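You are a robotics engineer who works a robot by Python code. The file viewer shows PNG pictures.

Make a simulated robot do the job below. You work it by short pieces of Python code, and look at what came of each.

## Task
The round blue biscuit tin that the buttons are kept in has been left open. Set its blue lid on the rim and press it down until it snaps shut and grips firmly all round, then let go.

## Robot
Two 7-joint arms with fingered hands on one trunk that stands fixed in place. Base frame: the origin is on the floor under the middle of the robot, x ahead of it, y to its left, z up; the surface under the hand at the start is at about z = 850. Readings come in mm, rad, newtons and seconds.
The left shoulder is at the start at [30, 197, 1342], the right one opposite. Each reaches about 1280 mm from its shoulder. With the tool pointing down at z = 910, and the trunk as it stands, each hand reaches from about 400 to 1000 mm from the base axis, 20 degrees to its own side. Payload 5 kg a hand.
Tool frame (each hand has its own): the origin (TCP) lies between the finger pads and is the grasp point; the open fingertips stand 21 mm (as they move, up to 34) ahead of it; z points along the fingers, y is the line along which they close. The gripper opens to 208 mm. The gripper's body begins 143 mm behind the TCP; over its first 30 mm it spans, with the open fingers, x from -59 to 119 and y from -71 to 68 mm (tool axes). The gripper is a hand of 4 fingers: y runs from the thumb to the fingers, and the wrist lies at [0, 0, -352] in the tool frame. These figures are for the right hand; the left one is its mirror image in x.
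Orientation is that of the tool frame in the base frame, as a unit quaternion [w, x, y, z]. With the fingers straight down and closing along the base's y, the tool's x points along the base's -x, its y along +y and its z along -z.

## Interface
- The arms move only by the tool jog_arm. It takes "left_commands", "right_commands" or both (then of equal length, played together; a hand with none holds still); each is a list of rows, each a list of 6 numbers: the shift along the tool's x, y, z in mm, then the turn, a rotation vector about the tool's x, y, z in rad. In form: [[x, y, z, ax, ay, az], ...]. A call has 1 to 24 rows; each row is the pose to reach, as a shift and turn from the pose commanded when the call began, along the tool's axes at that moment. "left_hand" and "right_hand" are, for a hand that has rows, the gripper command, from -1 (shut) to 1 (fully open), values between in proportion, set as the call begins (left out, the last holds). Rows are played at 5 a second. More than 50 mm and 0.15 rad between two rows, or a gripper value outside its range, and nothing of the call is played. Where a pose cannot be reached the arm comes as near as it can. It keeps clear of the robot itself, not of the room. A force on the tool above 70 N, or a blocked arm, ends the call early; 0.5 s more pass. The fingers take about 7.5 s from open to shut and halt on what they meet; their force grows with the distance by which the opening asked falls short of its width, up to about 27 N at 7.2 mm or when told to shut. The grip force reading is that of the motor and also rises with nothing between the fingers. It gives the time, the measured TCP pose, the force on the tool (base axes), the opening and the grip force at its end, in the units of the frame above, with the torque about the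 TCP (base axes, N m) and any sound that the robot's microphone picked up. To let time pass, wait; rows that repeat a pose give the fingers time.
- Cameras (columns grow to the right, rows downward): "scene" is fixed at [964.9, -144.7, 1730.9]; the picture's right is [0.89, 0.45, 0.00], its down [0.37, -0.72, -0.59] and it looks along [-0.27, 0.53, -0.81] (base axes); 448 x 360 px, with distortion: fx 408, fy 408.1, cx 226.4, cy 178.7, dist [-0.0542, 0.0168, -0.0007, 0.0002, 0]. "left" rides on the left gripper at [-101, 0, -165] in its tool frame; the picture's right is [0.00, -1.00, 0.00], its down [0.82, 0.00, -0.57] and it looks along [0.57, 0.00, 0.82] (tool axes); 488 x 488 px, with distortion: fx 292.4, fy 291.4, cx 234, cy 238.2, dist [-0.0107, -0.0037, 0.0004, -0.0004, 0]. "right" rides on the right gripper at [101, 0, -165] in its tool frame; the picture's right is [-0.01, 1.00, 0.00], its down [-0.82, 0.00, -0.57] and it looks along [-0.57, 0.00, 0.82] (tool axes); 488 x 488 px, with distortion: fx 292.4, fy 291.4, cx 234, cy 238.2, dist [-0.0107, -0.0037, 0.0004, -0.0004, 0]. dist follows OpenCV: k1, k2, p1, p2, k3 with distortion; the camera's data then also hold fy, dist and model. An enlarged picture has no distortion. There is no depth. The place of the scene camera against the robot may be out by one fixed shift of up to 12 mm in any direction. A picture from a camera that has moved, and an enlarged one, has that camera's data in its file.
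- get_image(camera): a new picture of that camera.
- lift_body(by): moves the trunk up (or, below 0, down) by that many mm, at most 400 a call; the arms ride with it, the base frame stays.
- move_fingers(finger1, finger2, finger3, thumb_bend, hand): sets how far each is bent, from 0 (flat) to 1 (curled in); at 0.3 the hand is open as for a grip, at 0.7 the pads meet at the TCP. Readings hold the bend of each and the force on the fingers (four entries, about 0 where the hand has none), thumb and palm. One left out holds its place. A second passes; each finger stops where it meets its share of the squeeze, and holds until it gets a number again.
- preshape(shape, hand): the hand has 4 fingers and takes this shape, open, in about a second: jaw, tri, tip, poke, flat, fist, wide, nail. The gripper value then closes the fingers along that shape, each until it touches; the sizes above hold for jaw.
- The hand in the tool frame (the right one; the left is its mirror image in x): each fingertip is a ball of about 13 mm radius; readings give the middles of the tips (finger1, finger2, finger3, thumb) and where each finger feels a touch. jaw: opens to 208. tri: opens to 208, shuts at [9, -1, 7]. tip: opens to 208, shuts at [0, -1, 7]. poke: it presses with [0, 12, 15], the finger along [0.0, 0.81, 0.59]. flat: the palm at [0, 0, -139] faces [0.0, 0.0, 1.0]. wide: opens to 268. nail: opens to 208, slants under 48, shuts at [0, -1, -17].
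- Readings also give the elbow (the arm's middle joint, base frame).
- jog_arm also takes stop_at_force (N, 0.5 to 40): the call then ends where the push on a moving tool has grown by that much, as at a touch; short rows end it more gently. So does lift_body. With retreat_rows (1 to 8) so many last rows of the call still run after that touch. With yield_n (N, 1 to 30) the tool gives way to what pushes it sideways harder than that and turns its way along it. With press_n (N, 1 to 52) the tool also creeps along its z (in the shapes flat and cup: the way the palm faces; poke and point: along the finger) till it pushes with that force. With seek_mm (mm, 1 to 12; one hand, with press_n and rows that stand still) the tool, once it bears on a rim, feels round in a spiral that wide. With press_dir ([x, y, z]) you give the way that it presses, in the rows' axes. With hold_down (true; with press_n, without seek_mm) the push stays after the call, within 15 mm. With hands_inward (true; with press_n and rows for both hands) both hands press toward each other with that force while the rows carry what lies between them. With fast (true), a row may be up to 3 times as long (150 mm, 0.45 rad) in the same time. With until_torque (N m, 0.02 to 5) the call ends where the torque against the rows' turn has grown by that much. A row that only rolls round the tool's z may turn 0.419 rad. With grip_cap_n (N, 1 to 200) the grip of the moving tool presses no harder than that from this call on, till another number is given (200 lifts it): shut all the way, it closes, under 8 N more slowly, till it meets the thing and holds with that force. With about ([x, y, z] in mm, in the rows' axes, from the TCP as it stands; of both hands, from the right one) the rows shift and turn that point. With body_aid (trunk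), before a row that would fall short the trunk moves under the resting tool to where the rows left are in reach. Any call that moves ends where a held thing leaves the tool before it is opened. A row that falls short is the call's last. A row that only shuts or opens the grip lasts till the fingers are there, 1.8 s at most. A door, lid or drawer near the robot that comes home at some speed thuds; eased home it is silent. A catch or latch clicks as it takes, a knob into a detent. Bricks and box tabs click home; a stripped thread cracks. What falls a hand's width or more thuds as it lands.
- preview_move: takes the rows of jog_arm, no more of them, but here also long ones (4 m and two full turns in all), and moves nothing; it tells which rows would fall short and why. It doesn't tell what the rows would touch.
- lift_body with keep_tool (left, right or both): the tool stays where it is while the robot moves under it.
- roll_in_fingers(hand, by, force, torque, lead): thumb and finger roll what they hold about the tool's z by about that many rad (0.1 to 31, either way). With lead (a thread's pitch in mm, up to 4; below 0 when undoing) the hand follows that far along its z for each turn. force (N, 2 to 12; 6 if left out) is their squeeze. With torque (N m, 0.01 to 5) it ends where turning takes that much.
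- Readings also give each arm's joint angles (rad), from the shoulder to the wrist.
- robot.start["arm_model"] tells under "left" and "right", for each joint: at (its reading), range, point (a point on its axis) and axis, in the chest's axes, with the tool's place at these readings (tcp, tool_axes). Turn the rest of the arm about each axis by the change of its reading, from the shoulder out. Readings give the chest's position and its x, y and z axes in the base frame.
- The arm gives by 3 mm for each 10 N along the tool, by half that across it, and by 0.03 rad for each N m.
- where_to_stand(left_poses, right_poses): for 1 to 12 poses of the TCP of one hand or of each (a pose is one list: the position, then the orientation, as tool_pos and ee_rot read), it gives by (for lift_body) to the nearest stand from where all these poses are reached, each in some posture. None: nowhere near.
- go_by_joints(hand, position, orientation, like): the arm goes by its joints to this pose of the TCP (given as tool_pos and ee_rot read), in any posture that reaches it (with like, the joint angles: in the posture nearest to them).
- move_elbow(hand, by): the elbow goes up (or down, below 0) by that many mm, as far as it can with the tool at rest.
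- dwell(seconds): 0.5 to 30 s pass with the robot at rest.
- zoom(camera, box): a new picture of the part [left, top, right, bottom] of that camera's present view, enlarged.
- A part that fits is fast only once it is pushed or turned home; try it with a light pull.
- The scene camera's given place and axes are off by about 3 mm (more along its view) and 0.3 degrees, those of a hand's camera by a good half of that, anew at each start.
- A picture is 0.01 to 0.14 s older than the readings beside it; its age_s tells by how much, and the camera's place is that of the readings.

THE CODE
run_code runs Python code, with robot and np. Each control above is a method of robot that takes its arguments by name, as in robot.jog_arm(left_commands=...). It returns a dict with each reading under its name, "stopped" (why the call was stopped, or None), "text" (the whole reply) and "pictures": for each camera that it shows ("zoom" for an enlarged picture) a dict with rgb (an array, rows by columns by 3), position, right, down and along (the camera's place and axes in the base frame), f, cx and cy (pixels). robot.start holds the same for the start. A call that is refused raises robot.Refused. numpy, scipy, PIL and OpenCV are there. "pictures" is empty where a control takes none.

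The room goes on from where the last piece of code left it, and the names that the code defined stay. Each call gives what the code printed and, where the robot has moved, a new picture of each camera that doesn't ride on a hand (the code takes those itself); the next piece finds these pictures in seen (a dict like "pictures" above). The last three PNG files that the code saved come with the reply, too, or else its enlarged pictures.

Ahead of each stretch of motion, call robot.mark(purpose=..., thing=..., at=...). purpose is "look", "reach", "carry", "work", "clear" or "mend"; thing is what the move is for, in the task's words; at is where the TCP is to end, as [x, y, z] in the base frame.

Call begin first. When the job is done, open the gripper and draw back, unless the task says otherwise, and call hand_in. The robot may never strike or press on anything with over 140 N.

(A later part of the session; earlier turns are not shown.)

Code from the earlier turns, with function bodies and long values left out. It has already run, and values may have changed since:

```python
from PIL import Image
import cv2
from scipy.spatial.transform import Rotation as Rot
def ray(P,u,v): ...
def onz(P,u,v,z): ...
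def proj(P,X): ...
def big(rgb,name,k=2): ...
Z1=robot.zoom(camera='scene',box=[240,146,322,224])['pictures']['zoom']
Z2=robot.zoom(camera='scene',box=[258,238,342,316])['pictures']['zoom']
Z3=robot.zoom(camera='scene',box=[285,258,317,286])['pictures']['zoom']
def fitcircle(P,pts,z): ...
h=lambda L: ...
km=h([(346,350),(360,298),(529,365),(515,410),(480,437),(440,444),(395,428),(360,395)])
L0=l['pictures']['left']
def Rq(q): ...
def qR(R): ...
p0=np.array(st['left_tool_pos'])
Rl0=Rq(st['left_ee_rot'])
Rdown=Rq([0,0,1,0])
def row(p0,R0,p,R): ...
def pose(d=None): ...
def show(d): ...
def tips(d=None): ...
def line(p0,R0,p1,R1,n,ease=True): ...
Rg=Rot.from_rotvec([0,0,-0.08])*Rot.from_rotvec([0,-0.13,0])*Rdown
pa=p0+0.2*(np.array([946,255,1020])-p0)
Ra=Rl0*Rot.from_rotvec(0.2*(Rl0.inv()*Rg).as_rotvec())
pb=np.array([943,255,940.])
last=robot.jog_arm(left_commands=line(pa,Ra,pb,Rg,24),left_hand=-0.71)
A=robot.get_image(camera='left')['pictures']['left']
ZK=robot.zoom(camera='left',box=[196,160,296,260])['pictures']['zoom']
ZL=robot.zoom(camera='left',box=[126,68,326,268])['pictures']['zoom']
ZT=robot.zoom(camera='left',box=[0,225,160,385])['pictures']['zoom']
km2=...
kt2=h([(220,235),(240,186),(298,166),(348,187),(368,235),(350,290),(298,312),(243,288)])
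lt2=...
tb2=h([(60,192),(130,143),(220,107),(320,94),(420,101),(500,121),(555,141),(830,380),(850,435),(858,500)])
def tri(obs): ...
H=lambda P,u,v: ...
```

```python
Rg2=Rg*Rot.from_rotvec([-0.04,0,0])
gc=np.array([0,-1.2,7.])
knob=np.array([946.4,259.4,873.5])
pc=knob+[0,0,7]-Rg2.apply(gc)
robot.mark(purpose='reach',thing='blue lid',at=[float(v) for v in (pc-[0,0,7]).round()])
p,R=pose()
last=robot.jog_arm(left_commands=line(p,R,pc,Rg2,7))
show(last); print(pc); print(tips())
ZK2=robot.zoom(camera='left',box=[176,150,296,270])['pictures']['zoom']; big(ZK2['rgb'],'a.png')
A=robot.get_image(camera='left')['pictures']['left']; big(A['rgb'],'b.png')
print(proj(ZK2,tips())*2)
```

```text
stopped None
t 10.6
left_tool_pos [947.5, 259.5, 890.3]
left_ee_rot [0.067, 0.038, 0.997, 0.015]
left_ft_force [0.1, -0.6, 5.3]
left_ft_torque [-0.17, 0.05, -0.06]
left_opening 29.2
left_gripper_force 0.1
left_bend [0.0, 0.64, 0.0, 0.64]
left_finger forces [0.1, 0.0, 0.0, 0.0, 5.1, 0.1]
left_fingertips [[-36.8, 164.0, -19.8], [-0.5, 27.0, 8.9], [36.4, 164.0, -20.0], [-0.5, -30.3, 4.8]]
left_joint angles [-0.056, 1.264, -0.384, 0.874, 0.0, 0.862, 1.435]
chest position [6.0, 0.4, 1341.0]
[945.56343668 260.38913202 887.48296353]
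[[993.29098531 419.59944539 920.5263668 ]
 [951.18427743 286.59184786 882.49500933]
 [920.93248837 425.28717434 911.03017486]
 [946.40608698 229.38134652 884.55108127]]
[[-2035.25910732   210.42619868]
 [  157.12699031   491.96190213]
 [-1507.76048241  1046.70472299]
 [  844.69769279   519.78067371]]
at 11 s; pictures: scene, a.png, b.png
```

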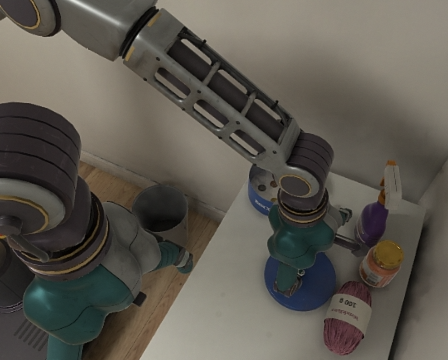

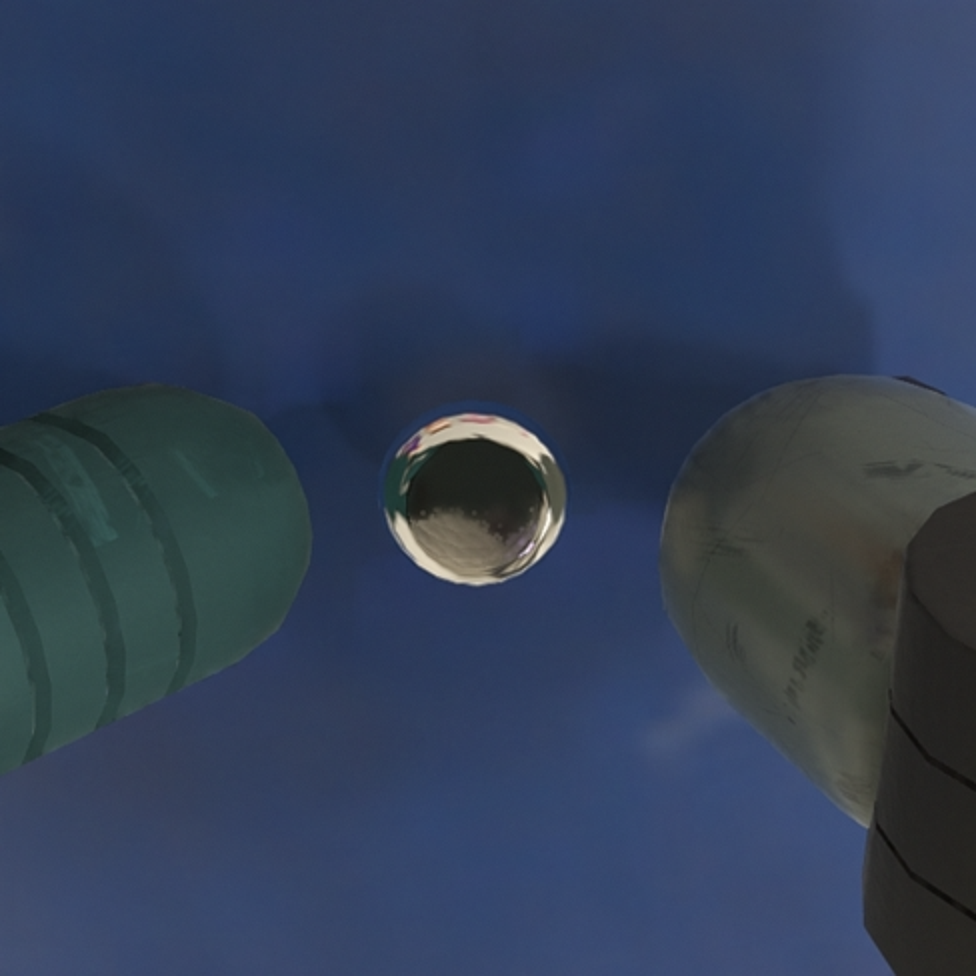

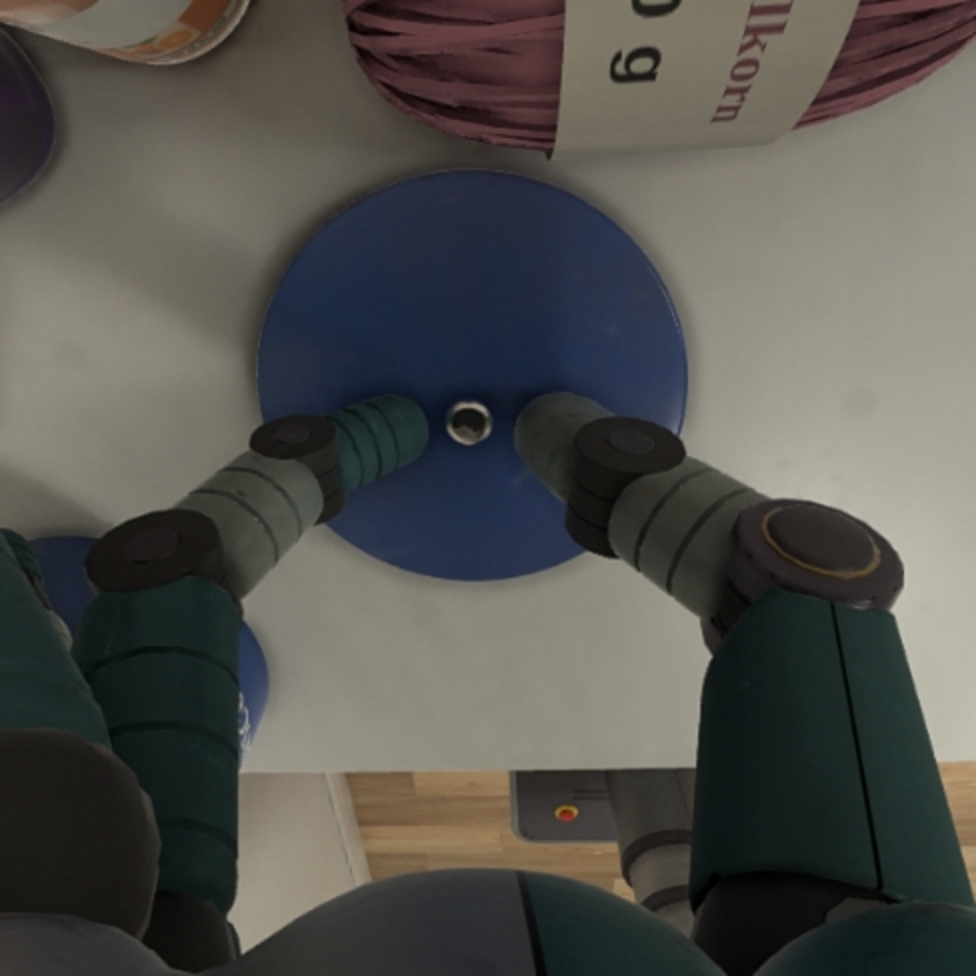

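```python
print(last['text'])
km3=h([(385,492),(397,452),(430,424),(475,414),(520,425),(554,456),(566,497),(553,543),(520,575),(477,586),(432,575),(398,542)])
kt3=h([(405,505),(424,457),(477,438),(528,457),(548,503),(530,555),(478,576),(425,555)])
for z in (872,875,878,881,884,887): print('knob',z,fitcircle(ZK2,km3,z),fitcircle(ZK,km2,z),fitcircle(Z3,km,z))
ZL2=robot.zoom(camera='left',box=[120,72,352,304])['pictures']['zoom']; big(ZL2['rgb'],'a.png')
def blue_edge(P,c,rmin,rmax,angs):
    im=P['rgb'].astype(np.float32); s=im.sum(2)+1
    b=cv2.GaussianBlur((im[...,2]-im[...,0]),(0,0),0.7)
    from scipy.ndimage import map_coordinates
    out=[]
    for a in np.radians(angs):
        t=np.arange(rmin,rmax,0.25);u=c[0]+t*np.cos(a);v=c[1]+t*np.sin(a)
        pr=map_coordinates(b,[v,u],order=1,mode='nearest'); g=pr[8:]-pr[:-8]; i=np.argmin(g)+4
        out.append((u[i],v[i]))
    return out
e1=blue_edge(ZL,(245,241),195,235,list(range(-200,22,6))+list(range(64,118,6)))
e2=blue_edge(ZL2,(244,243),195,240,list(range(-188,8,6))+list(range(60,128,6)))
for z in (855,860,865,870): print('lid',z,fitcircle(ZL,e1,z),fitcircle(ZL2,e2,z))
ZS2=robot.zoom(camera='scene',box=[258,238,342,316])['pictures']['zoom']; big(ZS2['rgb'],'b.png')
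print(proj(ZS2,tips())*2)
```

```text
t: 10.6
left_tool_pos: [947.5, 259.5, 890.3]
left_ee_rot: [0.067, 0.038, 0.997, 0.015]
left_ft_force: [0.1, -0.6, 5.3]
left_ft_torque: [-0.17, 0.05, -0.06]
left_opening: 29.2
left_gripper_force: 0.1
left_shape: tip
left_bend: [0.0, 0.64, 0.0, 0.64]
left_finger forces: [0.1, 0.0, 0.0, 0.0, 5.1, 0.1]
left_fingertips: [[-36.8, 164.0, -19.8], [-0.5, 27.0, 8.9], [36.4, 164.0, -20.0], [-0.5, -30.3, 4.8]]
left_touch: [-, -, -, [8.7, -33.1, 22.9]]
left_joint angles: [-0.056, 1.264, -0.384, 0.874, 0.0, 0.862, 1.435]
left_elbow: [501.5, 224.0, 1445.7]
right_tool_pos: [751.8, -46.1, 1133.6]
right_ee_rot: [0.0, 0.001, 1.0, -0.001]
right_ft_force: [0.8, -0.2, 1.3]
right_ft_torque: [0.0, 0.04, 0.02]
right_opening: 207.8
right_gripper_force: 0.1
right_shape: jaw
right_bend: [0.3, 0.3, 0.3, 0.3]
right_finger forces: [0.0, 0.0, 0.1, 0.0, 0.0, 0.0]
right_fingertips: [[36.6, 116.2, 8.6], [0.5, 116.7, 9.1], [-36.9, 115.7, 9.0], [-0.3, -119.7, 6.5]]
right_joint angles: [-0.129, 0.768, 0.209, 1.452, -0.546, 1.101, -0.99]
right_elbow: [386.9, -253.3, 1659.0]
left joints allow a turn about the tool's z of: [4.712, -1.745]
trunk travel left (down, up): [-194.0, 296.0]
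chest position: [6.0, 0.4, 1341.0]
chest axes: [[1.0, 0.0, -0.0048], [0.0, 1.0, -0.0003], [0.0048, 0.0003, 1.0]]
knob 872 (array([944.8, 260.6,   8.1]), np.float64(0.13)) (array([945.7, 259.6,   8.1]), np.float64(0.12)) (array([946.4, 258.6,   8.2]), np.float64(0.14))
knob 875 (array([946. , 260.4,   8. ]), np.float64(0.13)) (array([946.6, 259.5,   8. ]), np.float64(0.12)) (array([946.4, 257.2,   8.1]), np.float64(0.14))
knob 878 (array([947.2, 260.2,   7.9]), np.float64(0.13)) (array([947.5, 259.3,   7.9]), np.float64(0.11)) (array([946.5, 255.8,   8.1]), np.float64(0.14))
knob 881 (array([948.4, 260.1,   7.7]), np.float64(0.12)) (array([948.5, 259.1,   7.8]), np.float64(0.11)) (array([946.5, 254.4,   8.1]), np.float64(0.14))
knob 884 (array([949.6, 259.9,   7.6]), np.float64(0.12)) (array([949.4, 259. ,   7.7]), np.float64(0.11)) (array([946.6, 253. ,   8.1]), np.float64(0.14))
knob 887 (array([950.8, 259.7,   7.5]), np.float64(0.12)) (array([950.3, 258.8,   7.6]), np.float64(0.11)) (array([946.7, 251.6,   8. ]), np.float64(0.14))
lid 855 (array([945. , 259.8,  81.6]), np.float64(0.15)) (array([943.7, 260.8,  82.1]), np.float64(0.19))
lid 860 (array([946.5, 259.5,  80.1]), np.float64(0.15)) (array([945.6, 260.5,  80.1]), np.float64(0.19))
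lid 865 (array([947.9, 259.3,  78.5]), np.float64(0.15)) (array([947.5, 260.2,  78.2]), np.float64(0.19))
lid 870 (array([949.4, 259. ,  76.9]), np.float64(0.14)) (array([949.3, 259.9,  76.3]), np.float64(0.18))
[[ 874.9690014  -216.8895265 ]
 [ 515.04359815  205.9588077 ]
 [ 607.04168627 -321.26338058]
 [ 414.80276526  390.4506533 ]]
at 11 s; pictures: a.png, b.png
```

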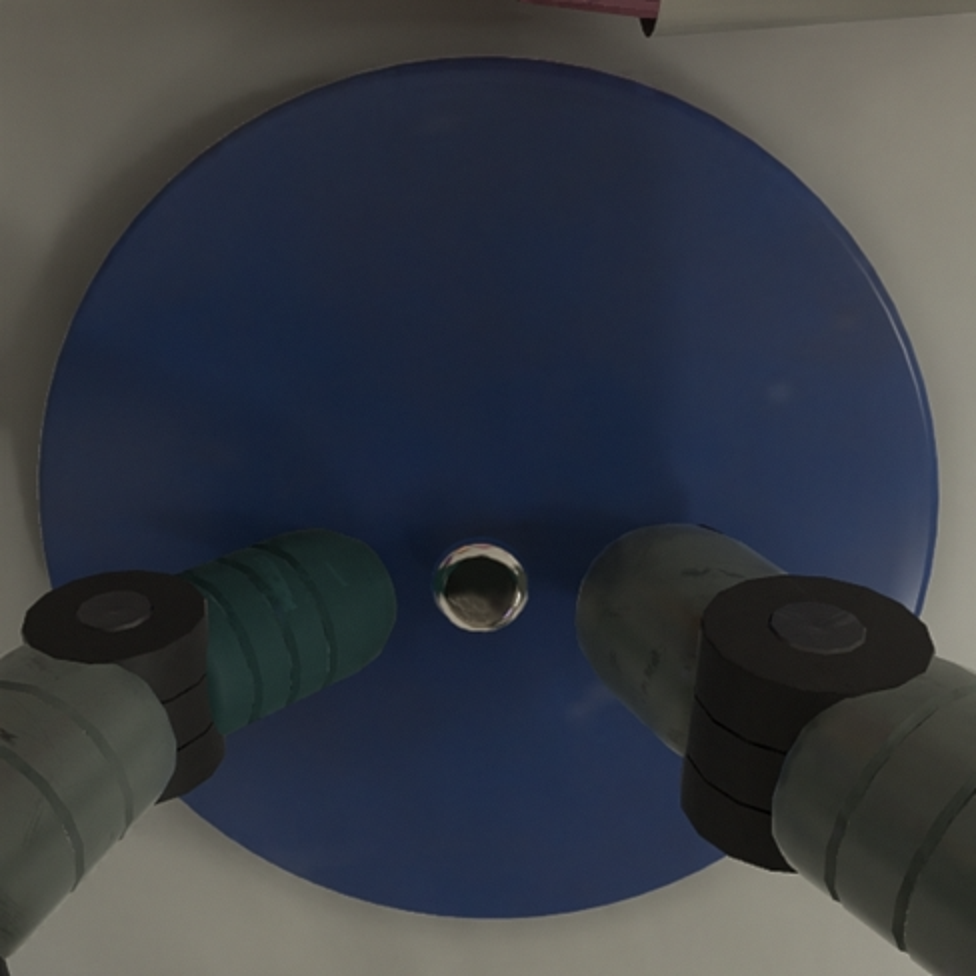

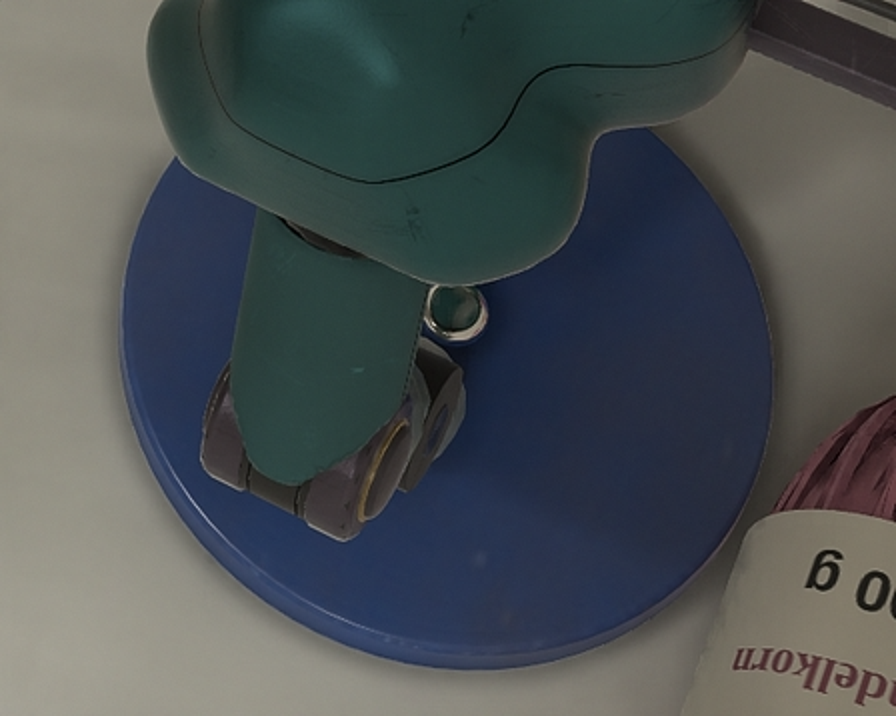

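```python
ZS3=robot.zoom(camera='scene',box=[268,258,316,300])['pictures']['zoom']; big(ZS3['rgb'],'a.png')
ZH3=robot.zoom(camera='left',box=[245,165,465,385])['pictures']['zoom']; big(ZH3['rgb'],'b.png')
ZR3=robot.zoom(camera='right',box=[340,170,488,318])['pictures']['zoom']; big(ZR3['rgb'],'c.png')
print(ZH3['position'],ZK2['position'],ZL2['position'],ZK['position'],ZL['position'])
print(proj(ZR3,tips())*2)
```

```text
[1022.8  249.1 1067.2] [1022.8  249.1 1067.2] [1022.8  249.1 1067.2] [1020.5  246.8 1116.6] [1020.5  246.8 1116.6]
[[1068.06598371  689.89204807]
 [ 548.08423598  480.1309102 ]
 [1213.95904324  445.9164886 ]
 [ 344.70883719  470.95697822]]
at 11 s; pictures: a.png, b.png, c.png
```

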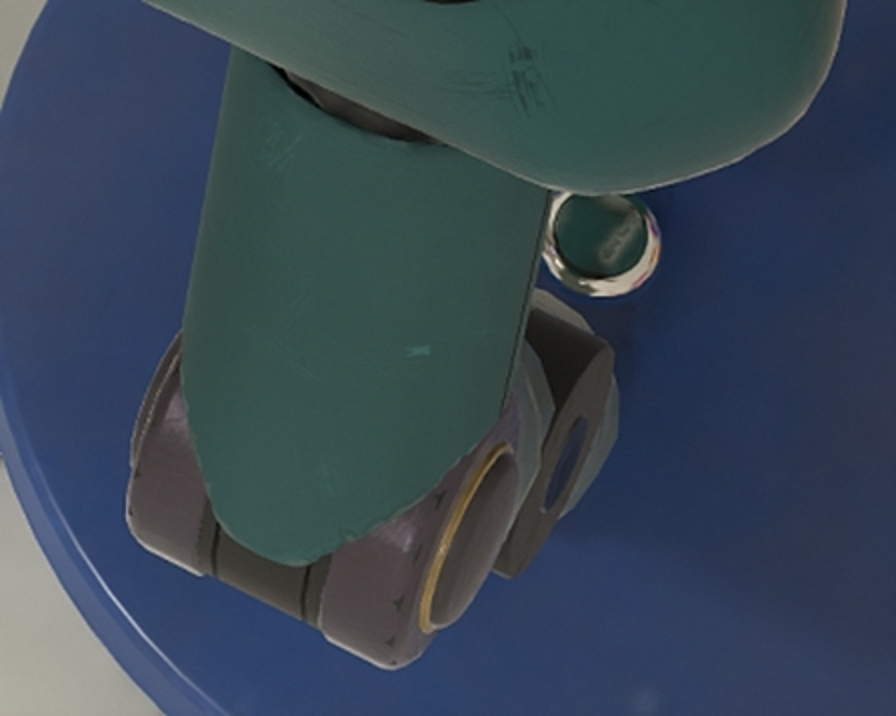

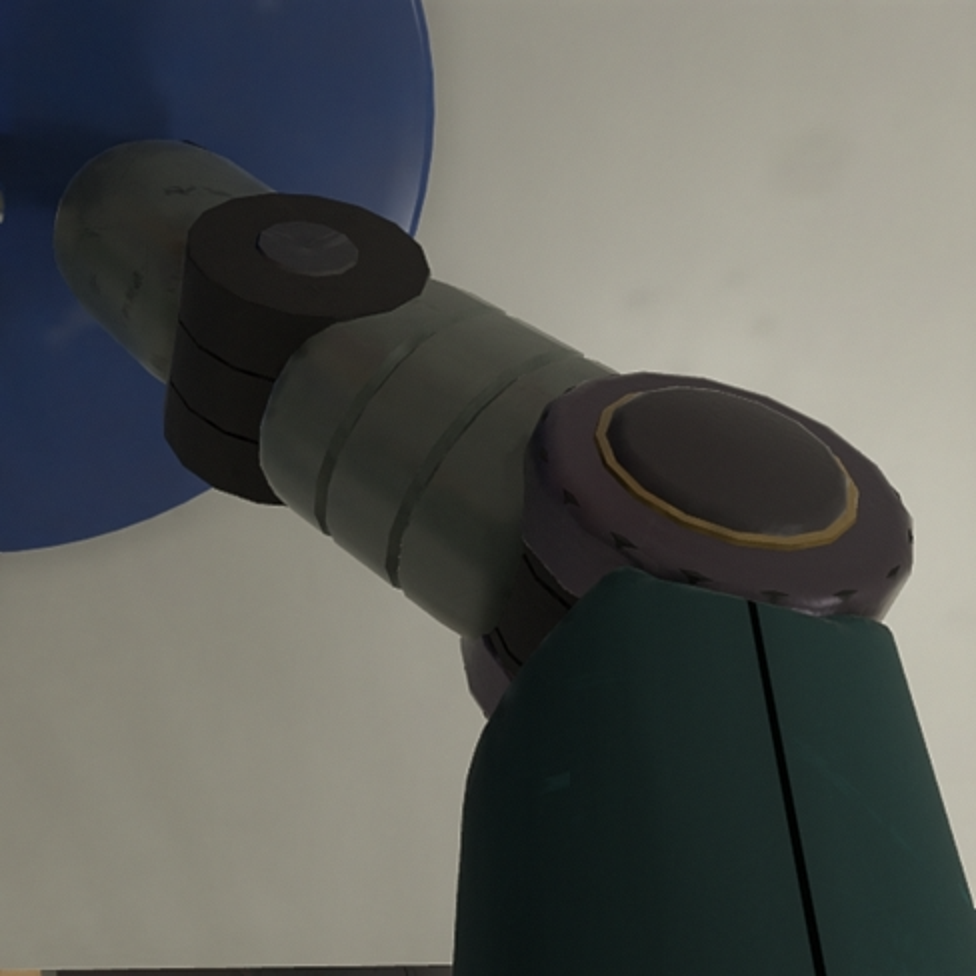

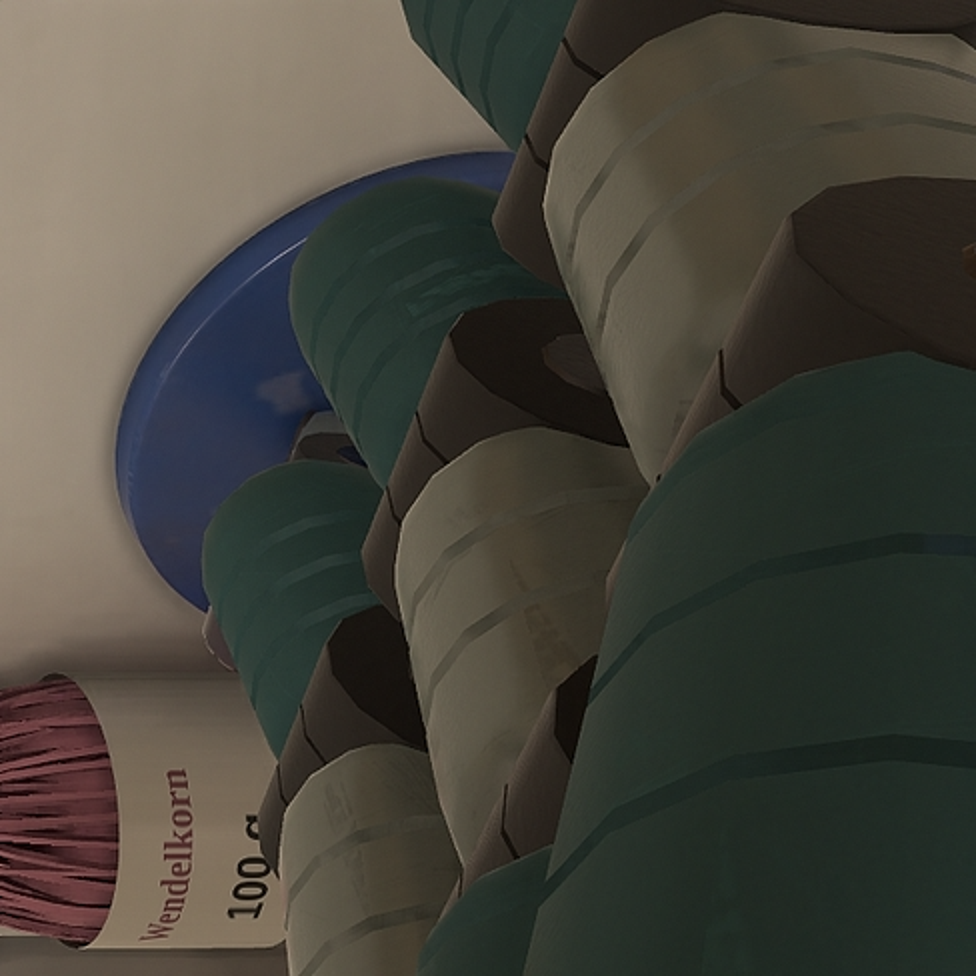

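```python
p,R=pose()
T=lambda X:R.inv().apply(np.array(X)-p).round(1)
for n,o in dict(ring=[H(ZH3,722,463),H(ZS3,470,538)],cap=[H(ZH3,307,248),H(ZS3,565,465)],knob=[H(ZK2,477,506),H(ZS3,602,234)],fleck=[H(ZH3,557,781),H(ZS3,418,351)],stain=[H(ZK,775,300),H(Z2,329,455)]).items():
    X,e=tri(o);print(n,X,e,T(X))
# thumb joint centre line seen by scene
Xr,_=tri([H(ZH3,722,463),H(ZS3,470,538)])
for uv in [(213,575),(303,622),(132,535),(393,669)]:
    o,d=ray(*H(ZS3,*uv)); t=(Xr-o)@d; print(T(o+t*d))
for z in (874,877,880,883): 
    c,_=fitcircle(ZK2,km3,z); print(z,T([c[0],c[1],z]))
```

```text
ring [947.5 178.9 955.4] [np.float64(1.5), np.float64(1.5)] [-14.9 -78.1 -66.5]
cap [953.7 211.5 911.3] [np.float64(1.6), np.float64(1.6)] [-12.6 -46.6 -21.2]
knob [946.5 259.4 874.8] [np.float64(1.3), np.float64(1.3)] [ 3.  -0.7 15.2]
fleck [930.2 195.3 974.1] [np.float64(8.2), np.float64(8.2)] [  1.  -62.3 -86.9]
stain [932.5 215.6 860. ] [np.float64(0.5), np.float64(0.5)] [ 15.4 -45.9  26.9]
[  8.3 -96.5 -65. ]
[ -3.  -95.8 -62.6]
[ 18.3 -97.4 -67.3]
[-14.3 -95.2 -60.5]
874 [ 4.1  0.3 15.9]
877 [ 2.5  0.3 13.1]
880 [ 0.9  0.3 10.3]
883 [-0.7  0.3  7.5]
at 11 s; pictures: none, as the robot has not moved
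```

```python
def ballpts(P,C,r):
    o=np.array(P['position']);d=C-o;D=np.linalg.norm(d);d/=D
    a=np.cross(d,[0,1,0.1]);a/=np.linalg.norm(a);b=np.cross(d,a)
    t=np.linspace(0,2*np.pi,40)[:,None]; rr=r*np.sqrt(1-r*r/D/D)
    return proj(P,C-d*r*r/D+rr*(a*np.cos(t)+b*np.sin(t)))
def overlay(P,ptsl,name,k=2,crop=None):
    im=cv2.resize(P['rgb'],None,fx=k,fy=k,interpolation=cv2.INTER_CUBIC)
    im=np.clip(im*1.4,0,255).astype(np.uint8)
    cols=[(255,0,0),(0,255,0),(255,255,0),(255,0,255),(0,255,255)]
    for i,pts in enumerate(ptsl):
        for u,v in pts: cv2.circle(im,(int(round((u+.5)*k-.5)),int(round((v+.5)*k-.5))),1,cols[i%5],-1)
    if crop: im=im[crop[1]*k:crop[3]*k,crop[0]*k:crop[2]*k]
    if name: Image.fromarray(im).save(name)
    return im
t0=p0+Rl0.apply([[-37,117,8],[0,117,8],[37,117,8],[0,-119,6]])
pl=[ballpts(L0,c.copy(),r_) for c,r_ in zip(t0,[13,13,13,15])]
Image.fromarray(np.hstack([overlay(L0,pl,None,5,(5,130,115,290)),overlay(L0,pl,None,5,(370,130,480,290))])).save('a.png')
t1=p+R.apply([[0,27,8.9],[0,-30.3,5]])
overlay(ZK2,[ballpts(ZK2,c.copy(),r_) for c,r_ in zip(t1,[13,15])],'b.png');
```

```text
at 11 s; pictures: a.png, b.png
```

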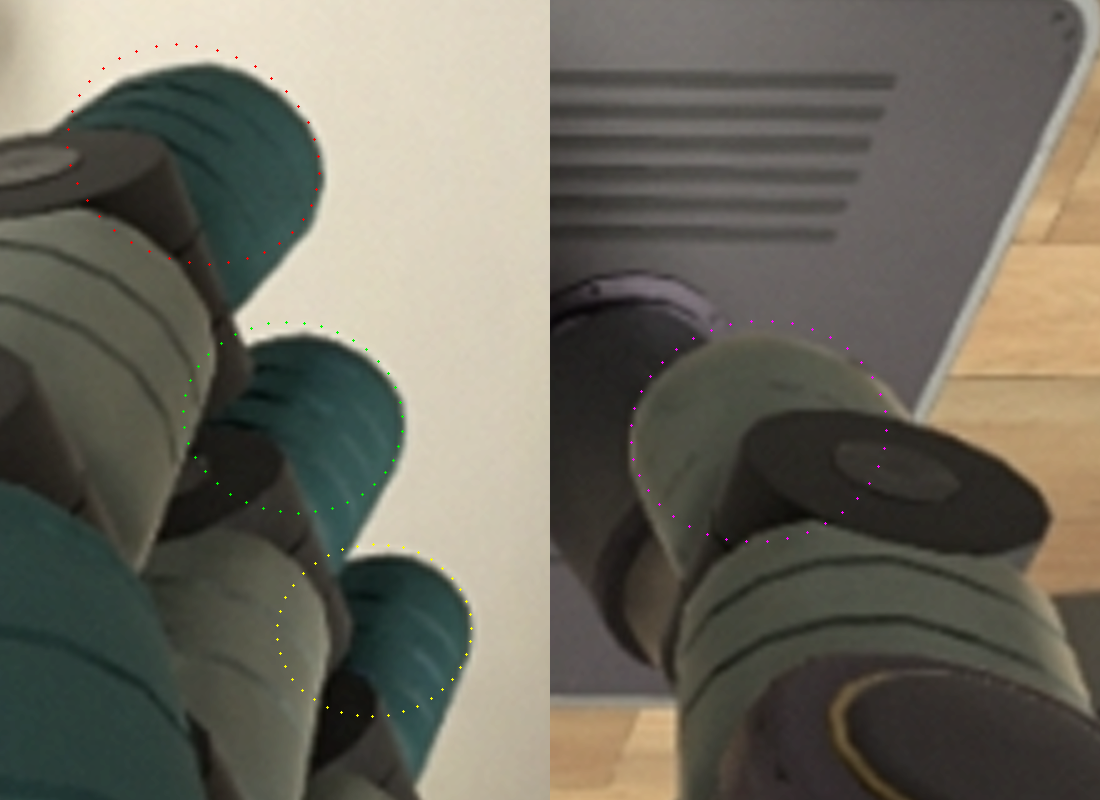

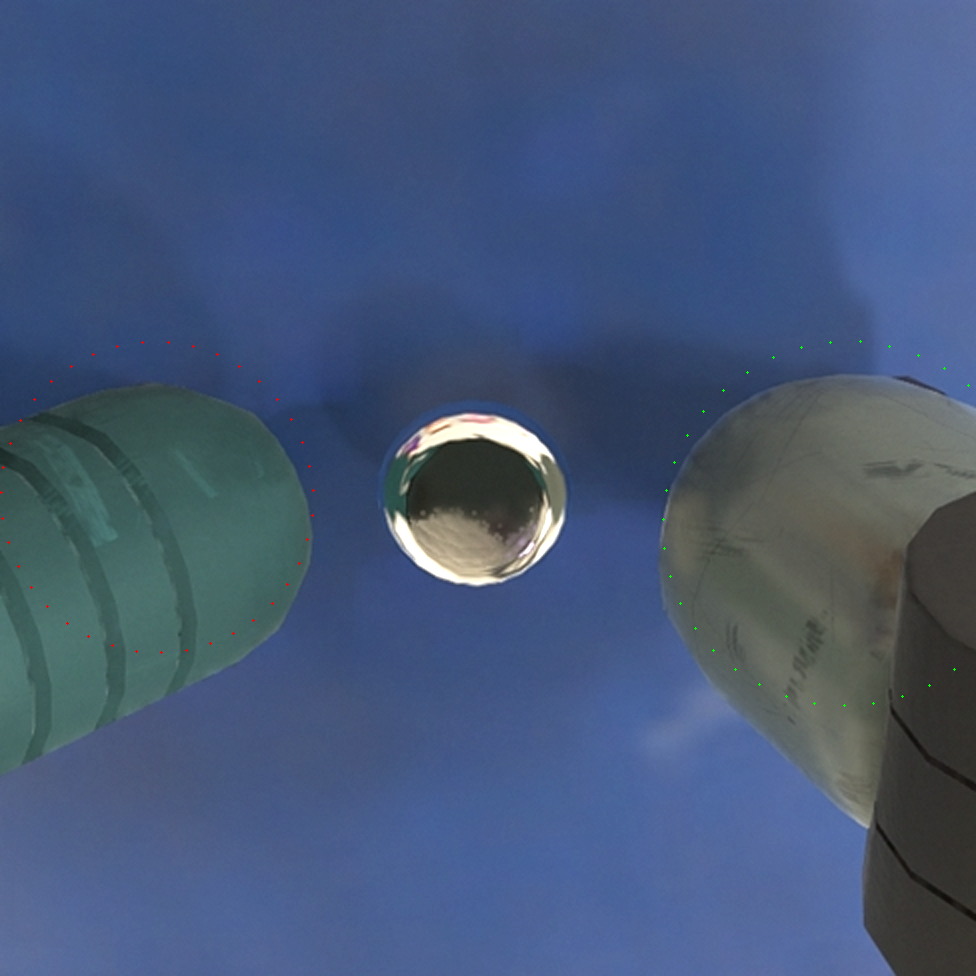

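```python
def show(d):
    print('\n'.join(x for x in d['text'].split('\n') if not x.startswith(('right','trunk','chest','left joints','left_elbow')))); print('stopped:',d['stopped'])
Z6=[0.]*6
last=robot.jog_arm(left_commands=[Z6]*5,left_hand=-1,grip_cap_n=10,press_n=1.5)
show(last);print(tips())
ZK3=robot.zoom(camera='left',box=[176,150,296,270])['pictures']['zoom']; big(ZK3['rgb'],'a.png')
```

```text
t: 13.6
left_tool_pos: [945.9, 260.6, 891.3]
left_ee_rot: [0.069, 0.037, 0.997, 0.018]
left_ft_force: [0.4, 1.2, 1.5]
left_mean force: [0.08, 0.49, 2.26]
left_ft_torque: [0.03, -0.02, 0.04]
left_opening: 5.3
left_gripper_force: 4.9
left_shape: tip
left_bend: [0.12, 0.68, 0.12, 0.7]
left_finger forces: [0.0, 3.9, 0.1, 0.0, 3.2, 0.0]
left_fingertips: [[-37.4, 145.7, -6.5], [-0.5, 17.0, 8.0], [36.7, 145.7, -6.0], [0.1, -15.1, 5.2]]
left_touch: [-, [0.0, 8.1, 14.6], -, [-0.4, -4.7, 13.6]]
left_joint angles: [-0.063, 1.258, -0.387, 0.887, -0.002, 0.853, 1.44]
stopped: None
[[992.32186768 402.75599288 908.79811107]
 [948.71613963 277.75052531 884.14606127]
 [919.19934011 408.41977774 898.2114448 ]
 [945.44722354 245.71874072 885.52045713]]
at 14 s; pictures: scene, a.png
```

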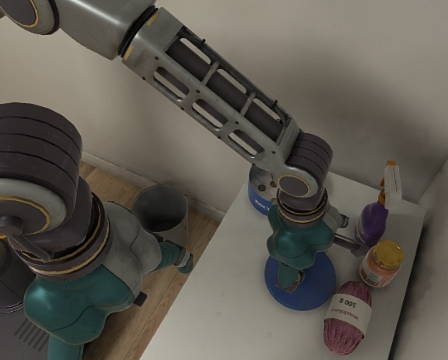

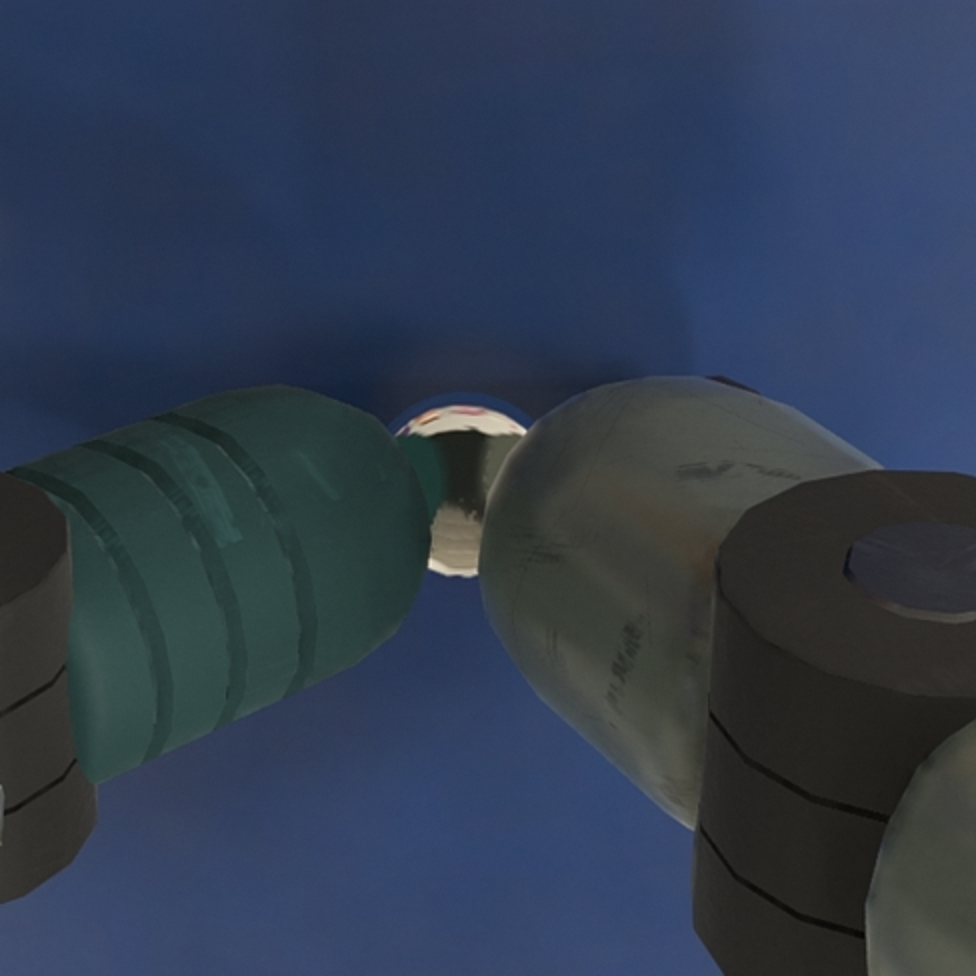

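```python
p,R=pose(); knob_touch=p+R.apply([-0.2,1.7,14.1]); print(knob_touch)
robot.mark(purpose='mend',thing='blue lid',at=[950,263,863])
up=R.inv().apply([0,0,20.])
rows=[Z6,Z6]+[[*map(float,up*a),0,0,0] for a in (0.1,0.4,0.8,1)]
last=robot.jog_arm(left_commands=rows,left_hand=-0.7,grip_cap_n=200)
last=robot.preshape(shape='nail',hand='left')
show(last)
ZK4=robot.zoom(camera='left',box=[176,140,296,260])['pictures']['zoom']; big(ZK4['rgb'],'a.png')
A4=robot.get_image(camera='left')['pictures']['left']; big(A4['rgb'],'b.png')
```

```text
[948.17653017 262.71288284 877.44023317]
t: 17.1
left_tool_pos: [946.8, 260.6, 910.0]
left_ee_rot: [0.068, 0.037, 0.997, 0.017]
left_ft_force: [0.2, -0.5, 0.6]
left_ft_torque: [-0.02, 0.0, -0.02]
left_opening: 196.8
left_gripper_force: 0.0
left_shape: nail
left_bend: [0.0, 0.3, 0.0, 0.32]
left_finger forces: [0.0, 0.1, 0.0, 0.0, 0.0, 0.0]
left_fingertips: [[-37.0, 164.5, -20.3], [-0.1, 115.1, 8.5], [37.5, 165.4, -19.7], [0.2, -113.4, 8.7]]
left_joint angles: [-0.072, 1.23, -0.391, 0.901, -0.003, 0.869, 1.44]
stopped: None
at 17 s; pictures: scene, a.png, b.png
```

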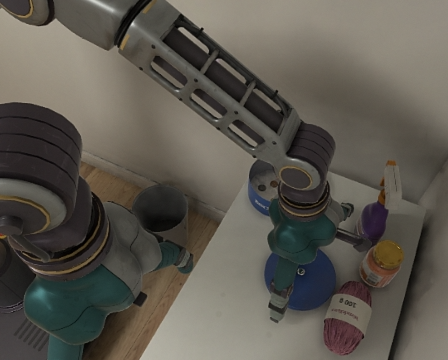

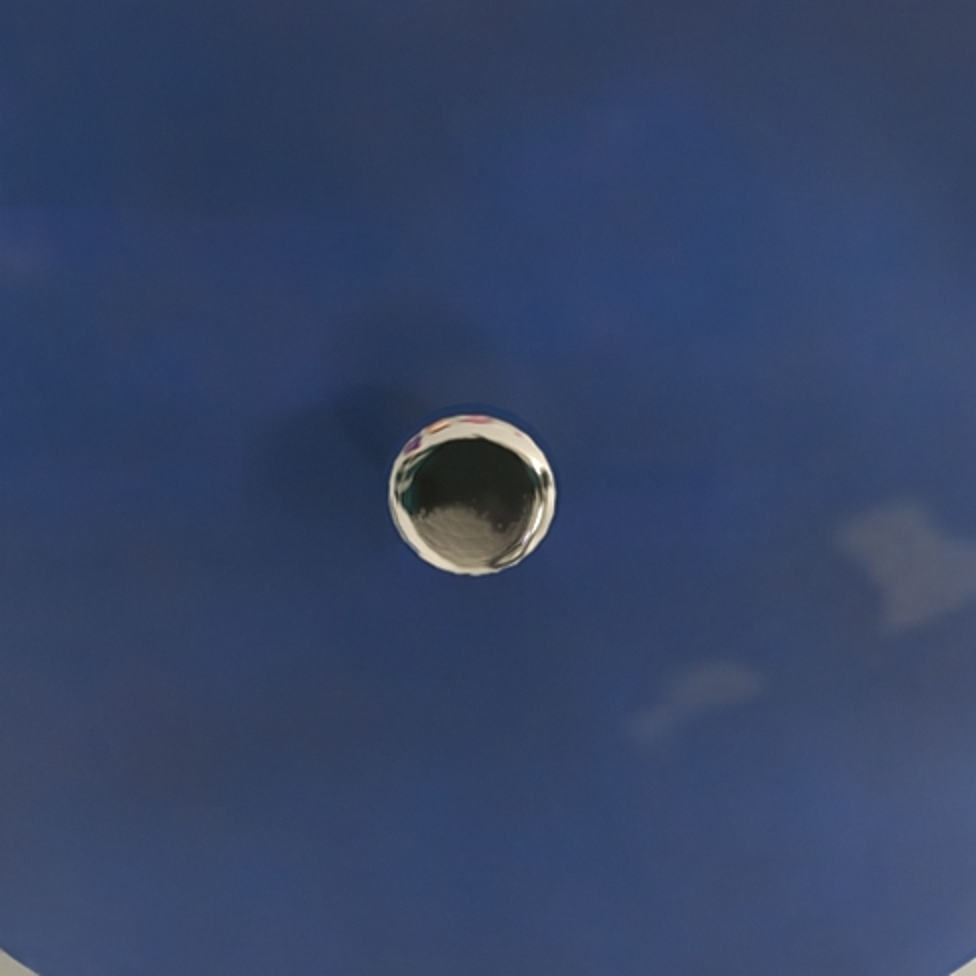

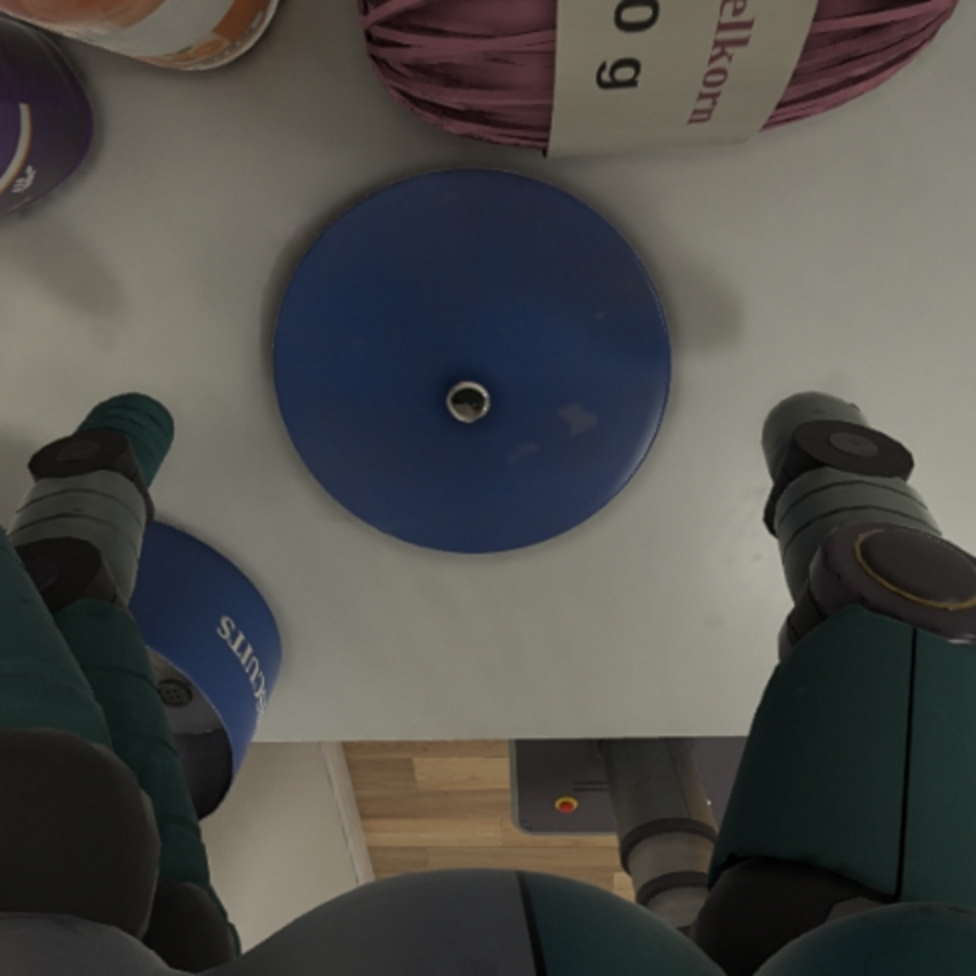

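```python
ZT4=robot.zoom(camera='left',box=[30,250,196,416])['pictures']['zoom']; big(ZT4['rgb'],'c.png')
ZL4=robot.zoom(camera='left',box=[126,70,346,290])['pictures']['zoom']
e4=blue_edge(ZL4,(244,243),195,240,list(range(0,360,6)))
for z in (860,863): print(z,fitcircle(ZL4,e4,z))
p,R=pose()
Rg3=Rot.from_rotvec([0,0,-0.08])*Rot.from_rotvec([0,-0.08,0])*Rdown*Rot.from_rotvec([-0.01,0,0])
print(robot.preview_move(left_commands=[row(p,R,q,Rg3) for q in ([949,263,900],[953,263,855],[949,263,950])])['text'])
robot.mark(purpose='reach',thing='blue lid',at=[949,263,865])
rows=np.array(line(p,R,[949,263,910],Rg3,24))
dn=R.inv().apply([0,0,-8.])
for i in range(24): rows[i,:3]+=dn*max(0,(i-17)/6)
last=robot.jog_arm(left_commands=rows.tolist(),left_hand=-0.73)
show(last);print(tips())
ZK5=robot.zoom(camera='left',box=[136,130,336,330])['pictures']['zoom']; big(ZK5['rgb'],'a.png')
```

```text
860 (array([947. , 260.7,  80. ]), np.float64(0.28))
863 (array([948. , 260.6,  79. ]), np.float64(0.27))
every row is in reach
left fingertips at the last pose, as now bent (base frame): [[997.0, 424.0, 976.0], [959.0, 378.0, 943.0], [924.0, 430.0, 970.0], [939.0, 145.0, 943.0]]
t: 23.4
left_tool_pos: [948.3, 262.8, 902.8]
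left_ee_rot: [0.038, 0.041, 0.998, 0.005]
left_ft_force: [-0.1, -0.9, 0.0]
left_ft_torque: [0.01, 0.0, 0.02]
left_opening: 28.9
left_gripper_force: 0.0
left_shape: nail
left_bend: [0.0, 0.7, 0.0, 0.55]
left_finger forces: [0.0, 0.0, 0.0, 0.1, 0.0, 0.0]
left_fingertips: [[-36.9, 163.4, -19.7], [0.3, 27.3, -16.2], [36.8, 163.4, -19.0], [-0.6, -30.3, -18.0]]
left_joint angles: [-0.026, 1.306, -0.37, 0.724, 0.009, 1.019, 1.414]
stopped: None
[[996.78680524 422.4703327  927.36978984]
 [948.99108266 289.92016826 919.28753706]
 [923.60124605 428.53959129 921.10736003]
 [945.05223399 232.43044315 920.39522756]]
at 23 s; pictures: scene, c.png, a.png
```

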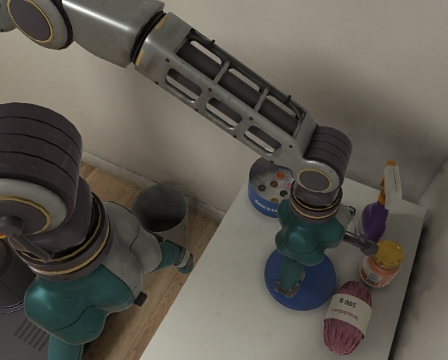

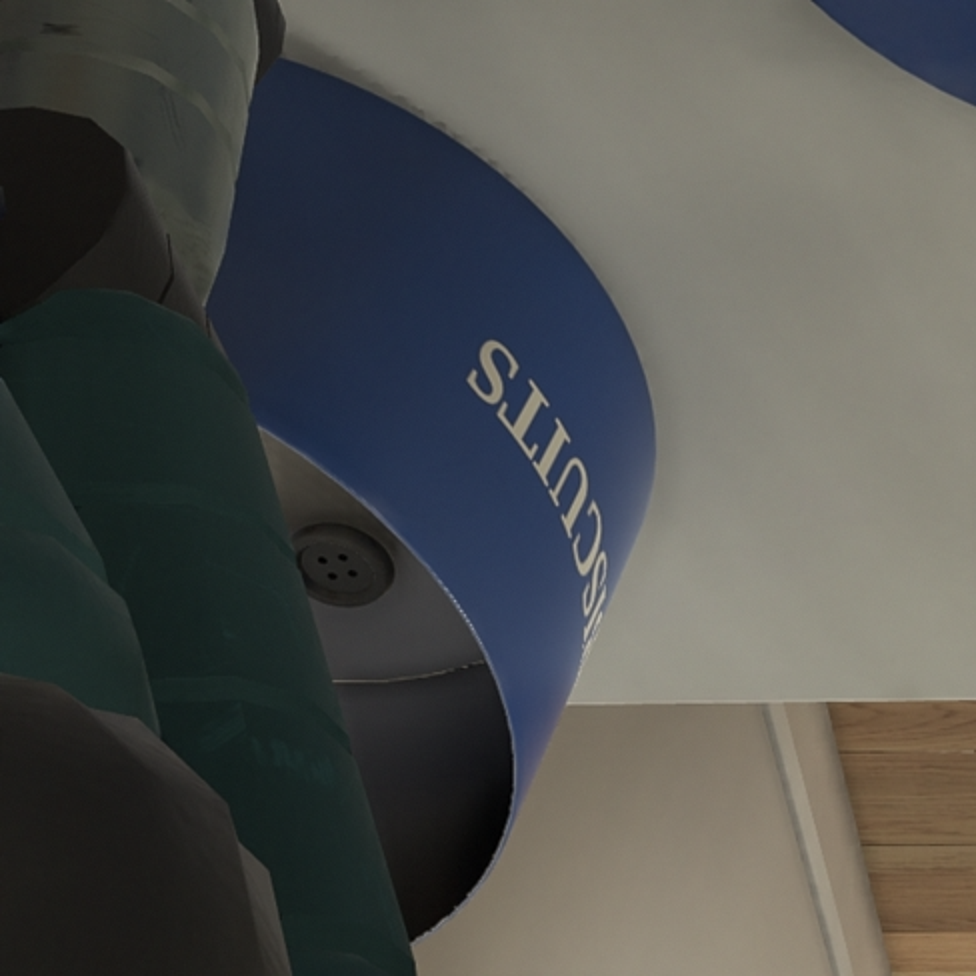

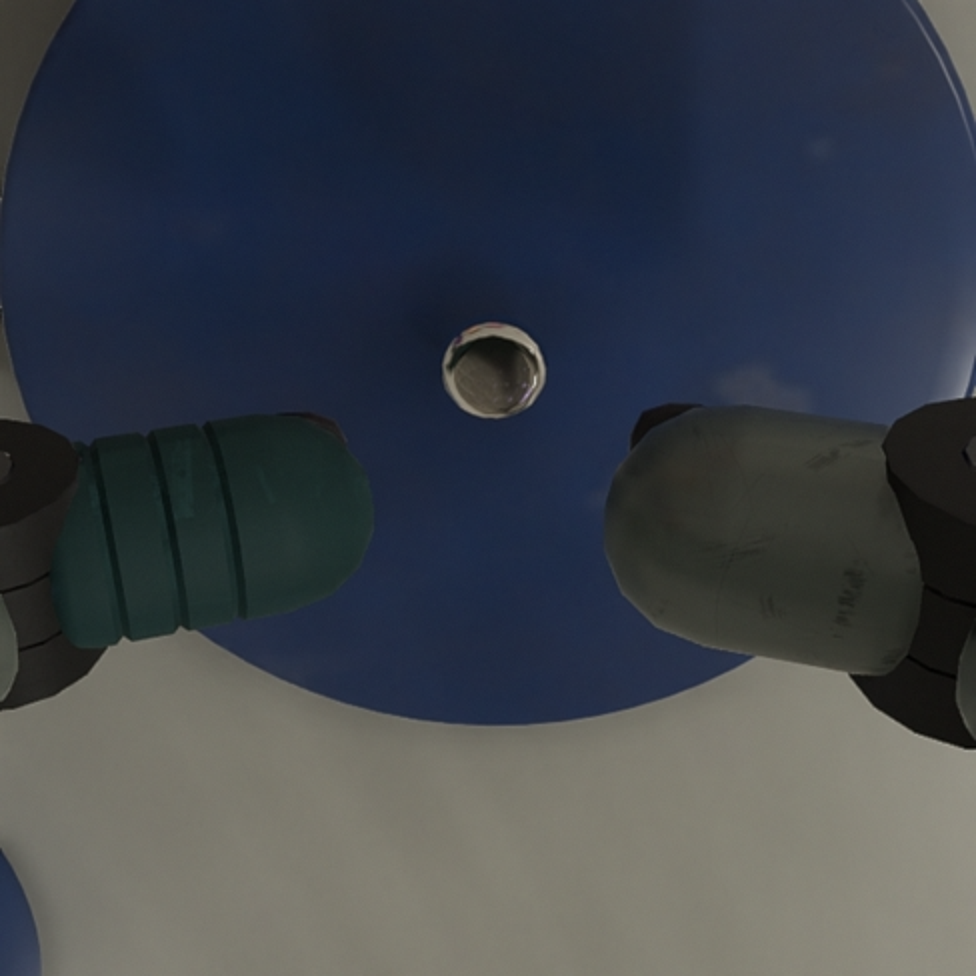

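```python
c3=onz(*H(ZK3,460,491),875);c5=onz(*H(ZK5,494.5,370),875);c4=onz(*H(ZK4,472,495),875)
print(c3,c4,c5)
kn=knob_touch+((c4+c5)/2-c3); print(kn)
p,R=pose()
gc=np.array([0,-0.6,-17.])
tgt=np.array([kn[0],kn[1],887])-R.apply(gc)
robot.mark(purpose='reach',thing='blue lid',at=[float(v) for v in (tgt-[0,0,7]).round()])
last=robot.jog_arm(left_commands=line(p,R,tgt,R,5))
print(tgt,last['left_tool_pos'],last['left_ft_force'],last['left_finger forces'])
p,R=pose()
last=robot.jog_arm(left_commands=line(p,R,tgt-[0,0,12],R,7,False),stop_at_force=2.5)
show(last);print(tips())
ZK6=robot.zoom(camera='left',box=[156,150,316,310])['pictures']['zoom']; big(ZK6['rgb'],'a.png')
```

```text
[946.94371086 261.06720231 875.        ] [947.32189964 260.80484415 875.        ] [947.08230529 260.05265313 875.        ]
[948.43492177 262.07442917 877.44023317]
[949.78132043 262.78916704 870.05785254] [950.7, 262.0, 870.2] [-0.1, 0.4, 0.3] [0.1, 0.1, 0.0, 0.0, 0.0, 0.1]
t: 26.6
left_tool_pos: [949.2, 263.7, 861.1]
left_ee_rot: [0.038, 0.042, 0.998, 0.004]
left_ft_force: [0.2, 0.1, 1.9]
left_ft_torque: [-0.02, 0.03, 0.05]
left_opening: 29.2
left_gripper_force: 0.0
left_shape: nail
left_bend: [0.0, 0.7, 0.0, 0.55]
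left_finger forces: [0.0, 0.0, 0.0, 0.0, 1.3, 0.1]
left_fingertips: [[-36.9, 163.4, -19.7], [0.3, 27.3, -16.2], [36.8, 163.4, -19.0], [-0.6, -30.3, -18.0]]
left_touch: [-, -, -, [7.1, -22.0, -3.2]]
left_joint angles: [0.0, 1.372, -0.367, 0.675, 0.012, 1.0, 1.41]
stopped in row 7 (left hand): the force on the tool changed by as much as was asked; the commanded pose now lies on the row's line, as far along as the tool got
stopped: stopped in row 7 (left hand): the force on the tool changed by as much as was asked; the commanded pose now lies on the row's line, as far along as the tool got
[[998.02010232 423.31635423 885.3585464 ]
 [949.94886813 290.85030684 877.53532887]
 [924.84669685 429.52532515 879.0910579 ]
 [945.89092219 233.3711081  878.75384717]]
at 27 s; pictures: scene, a.png
```

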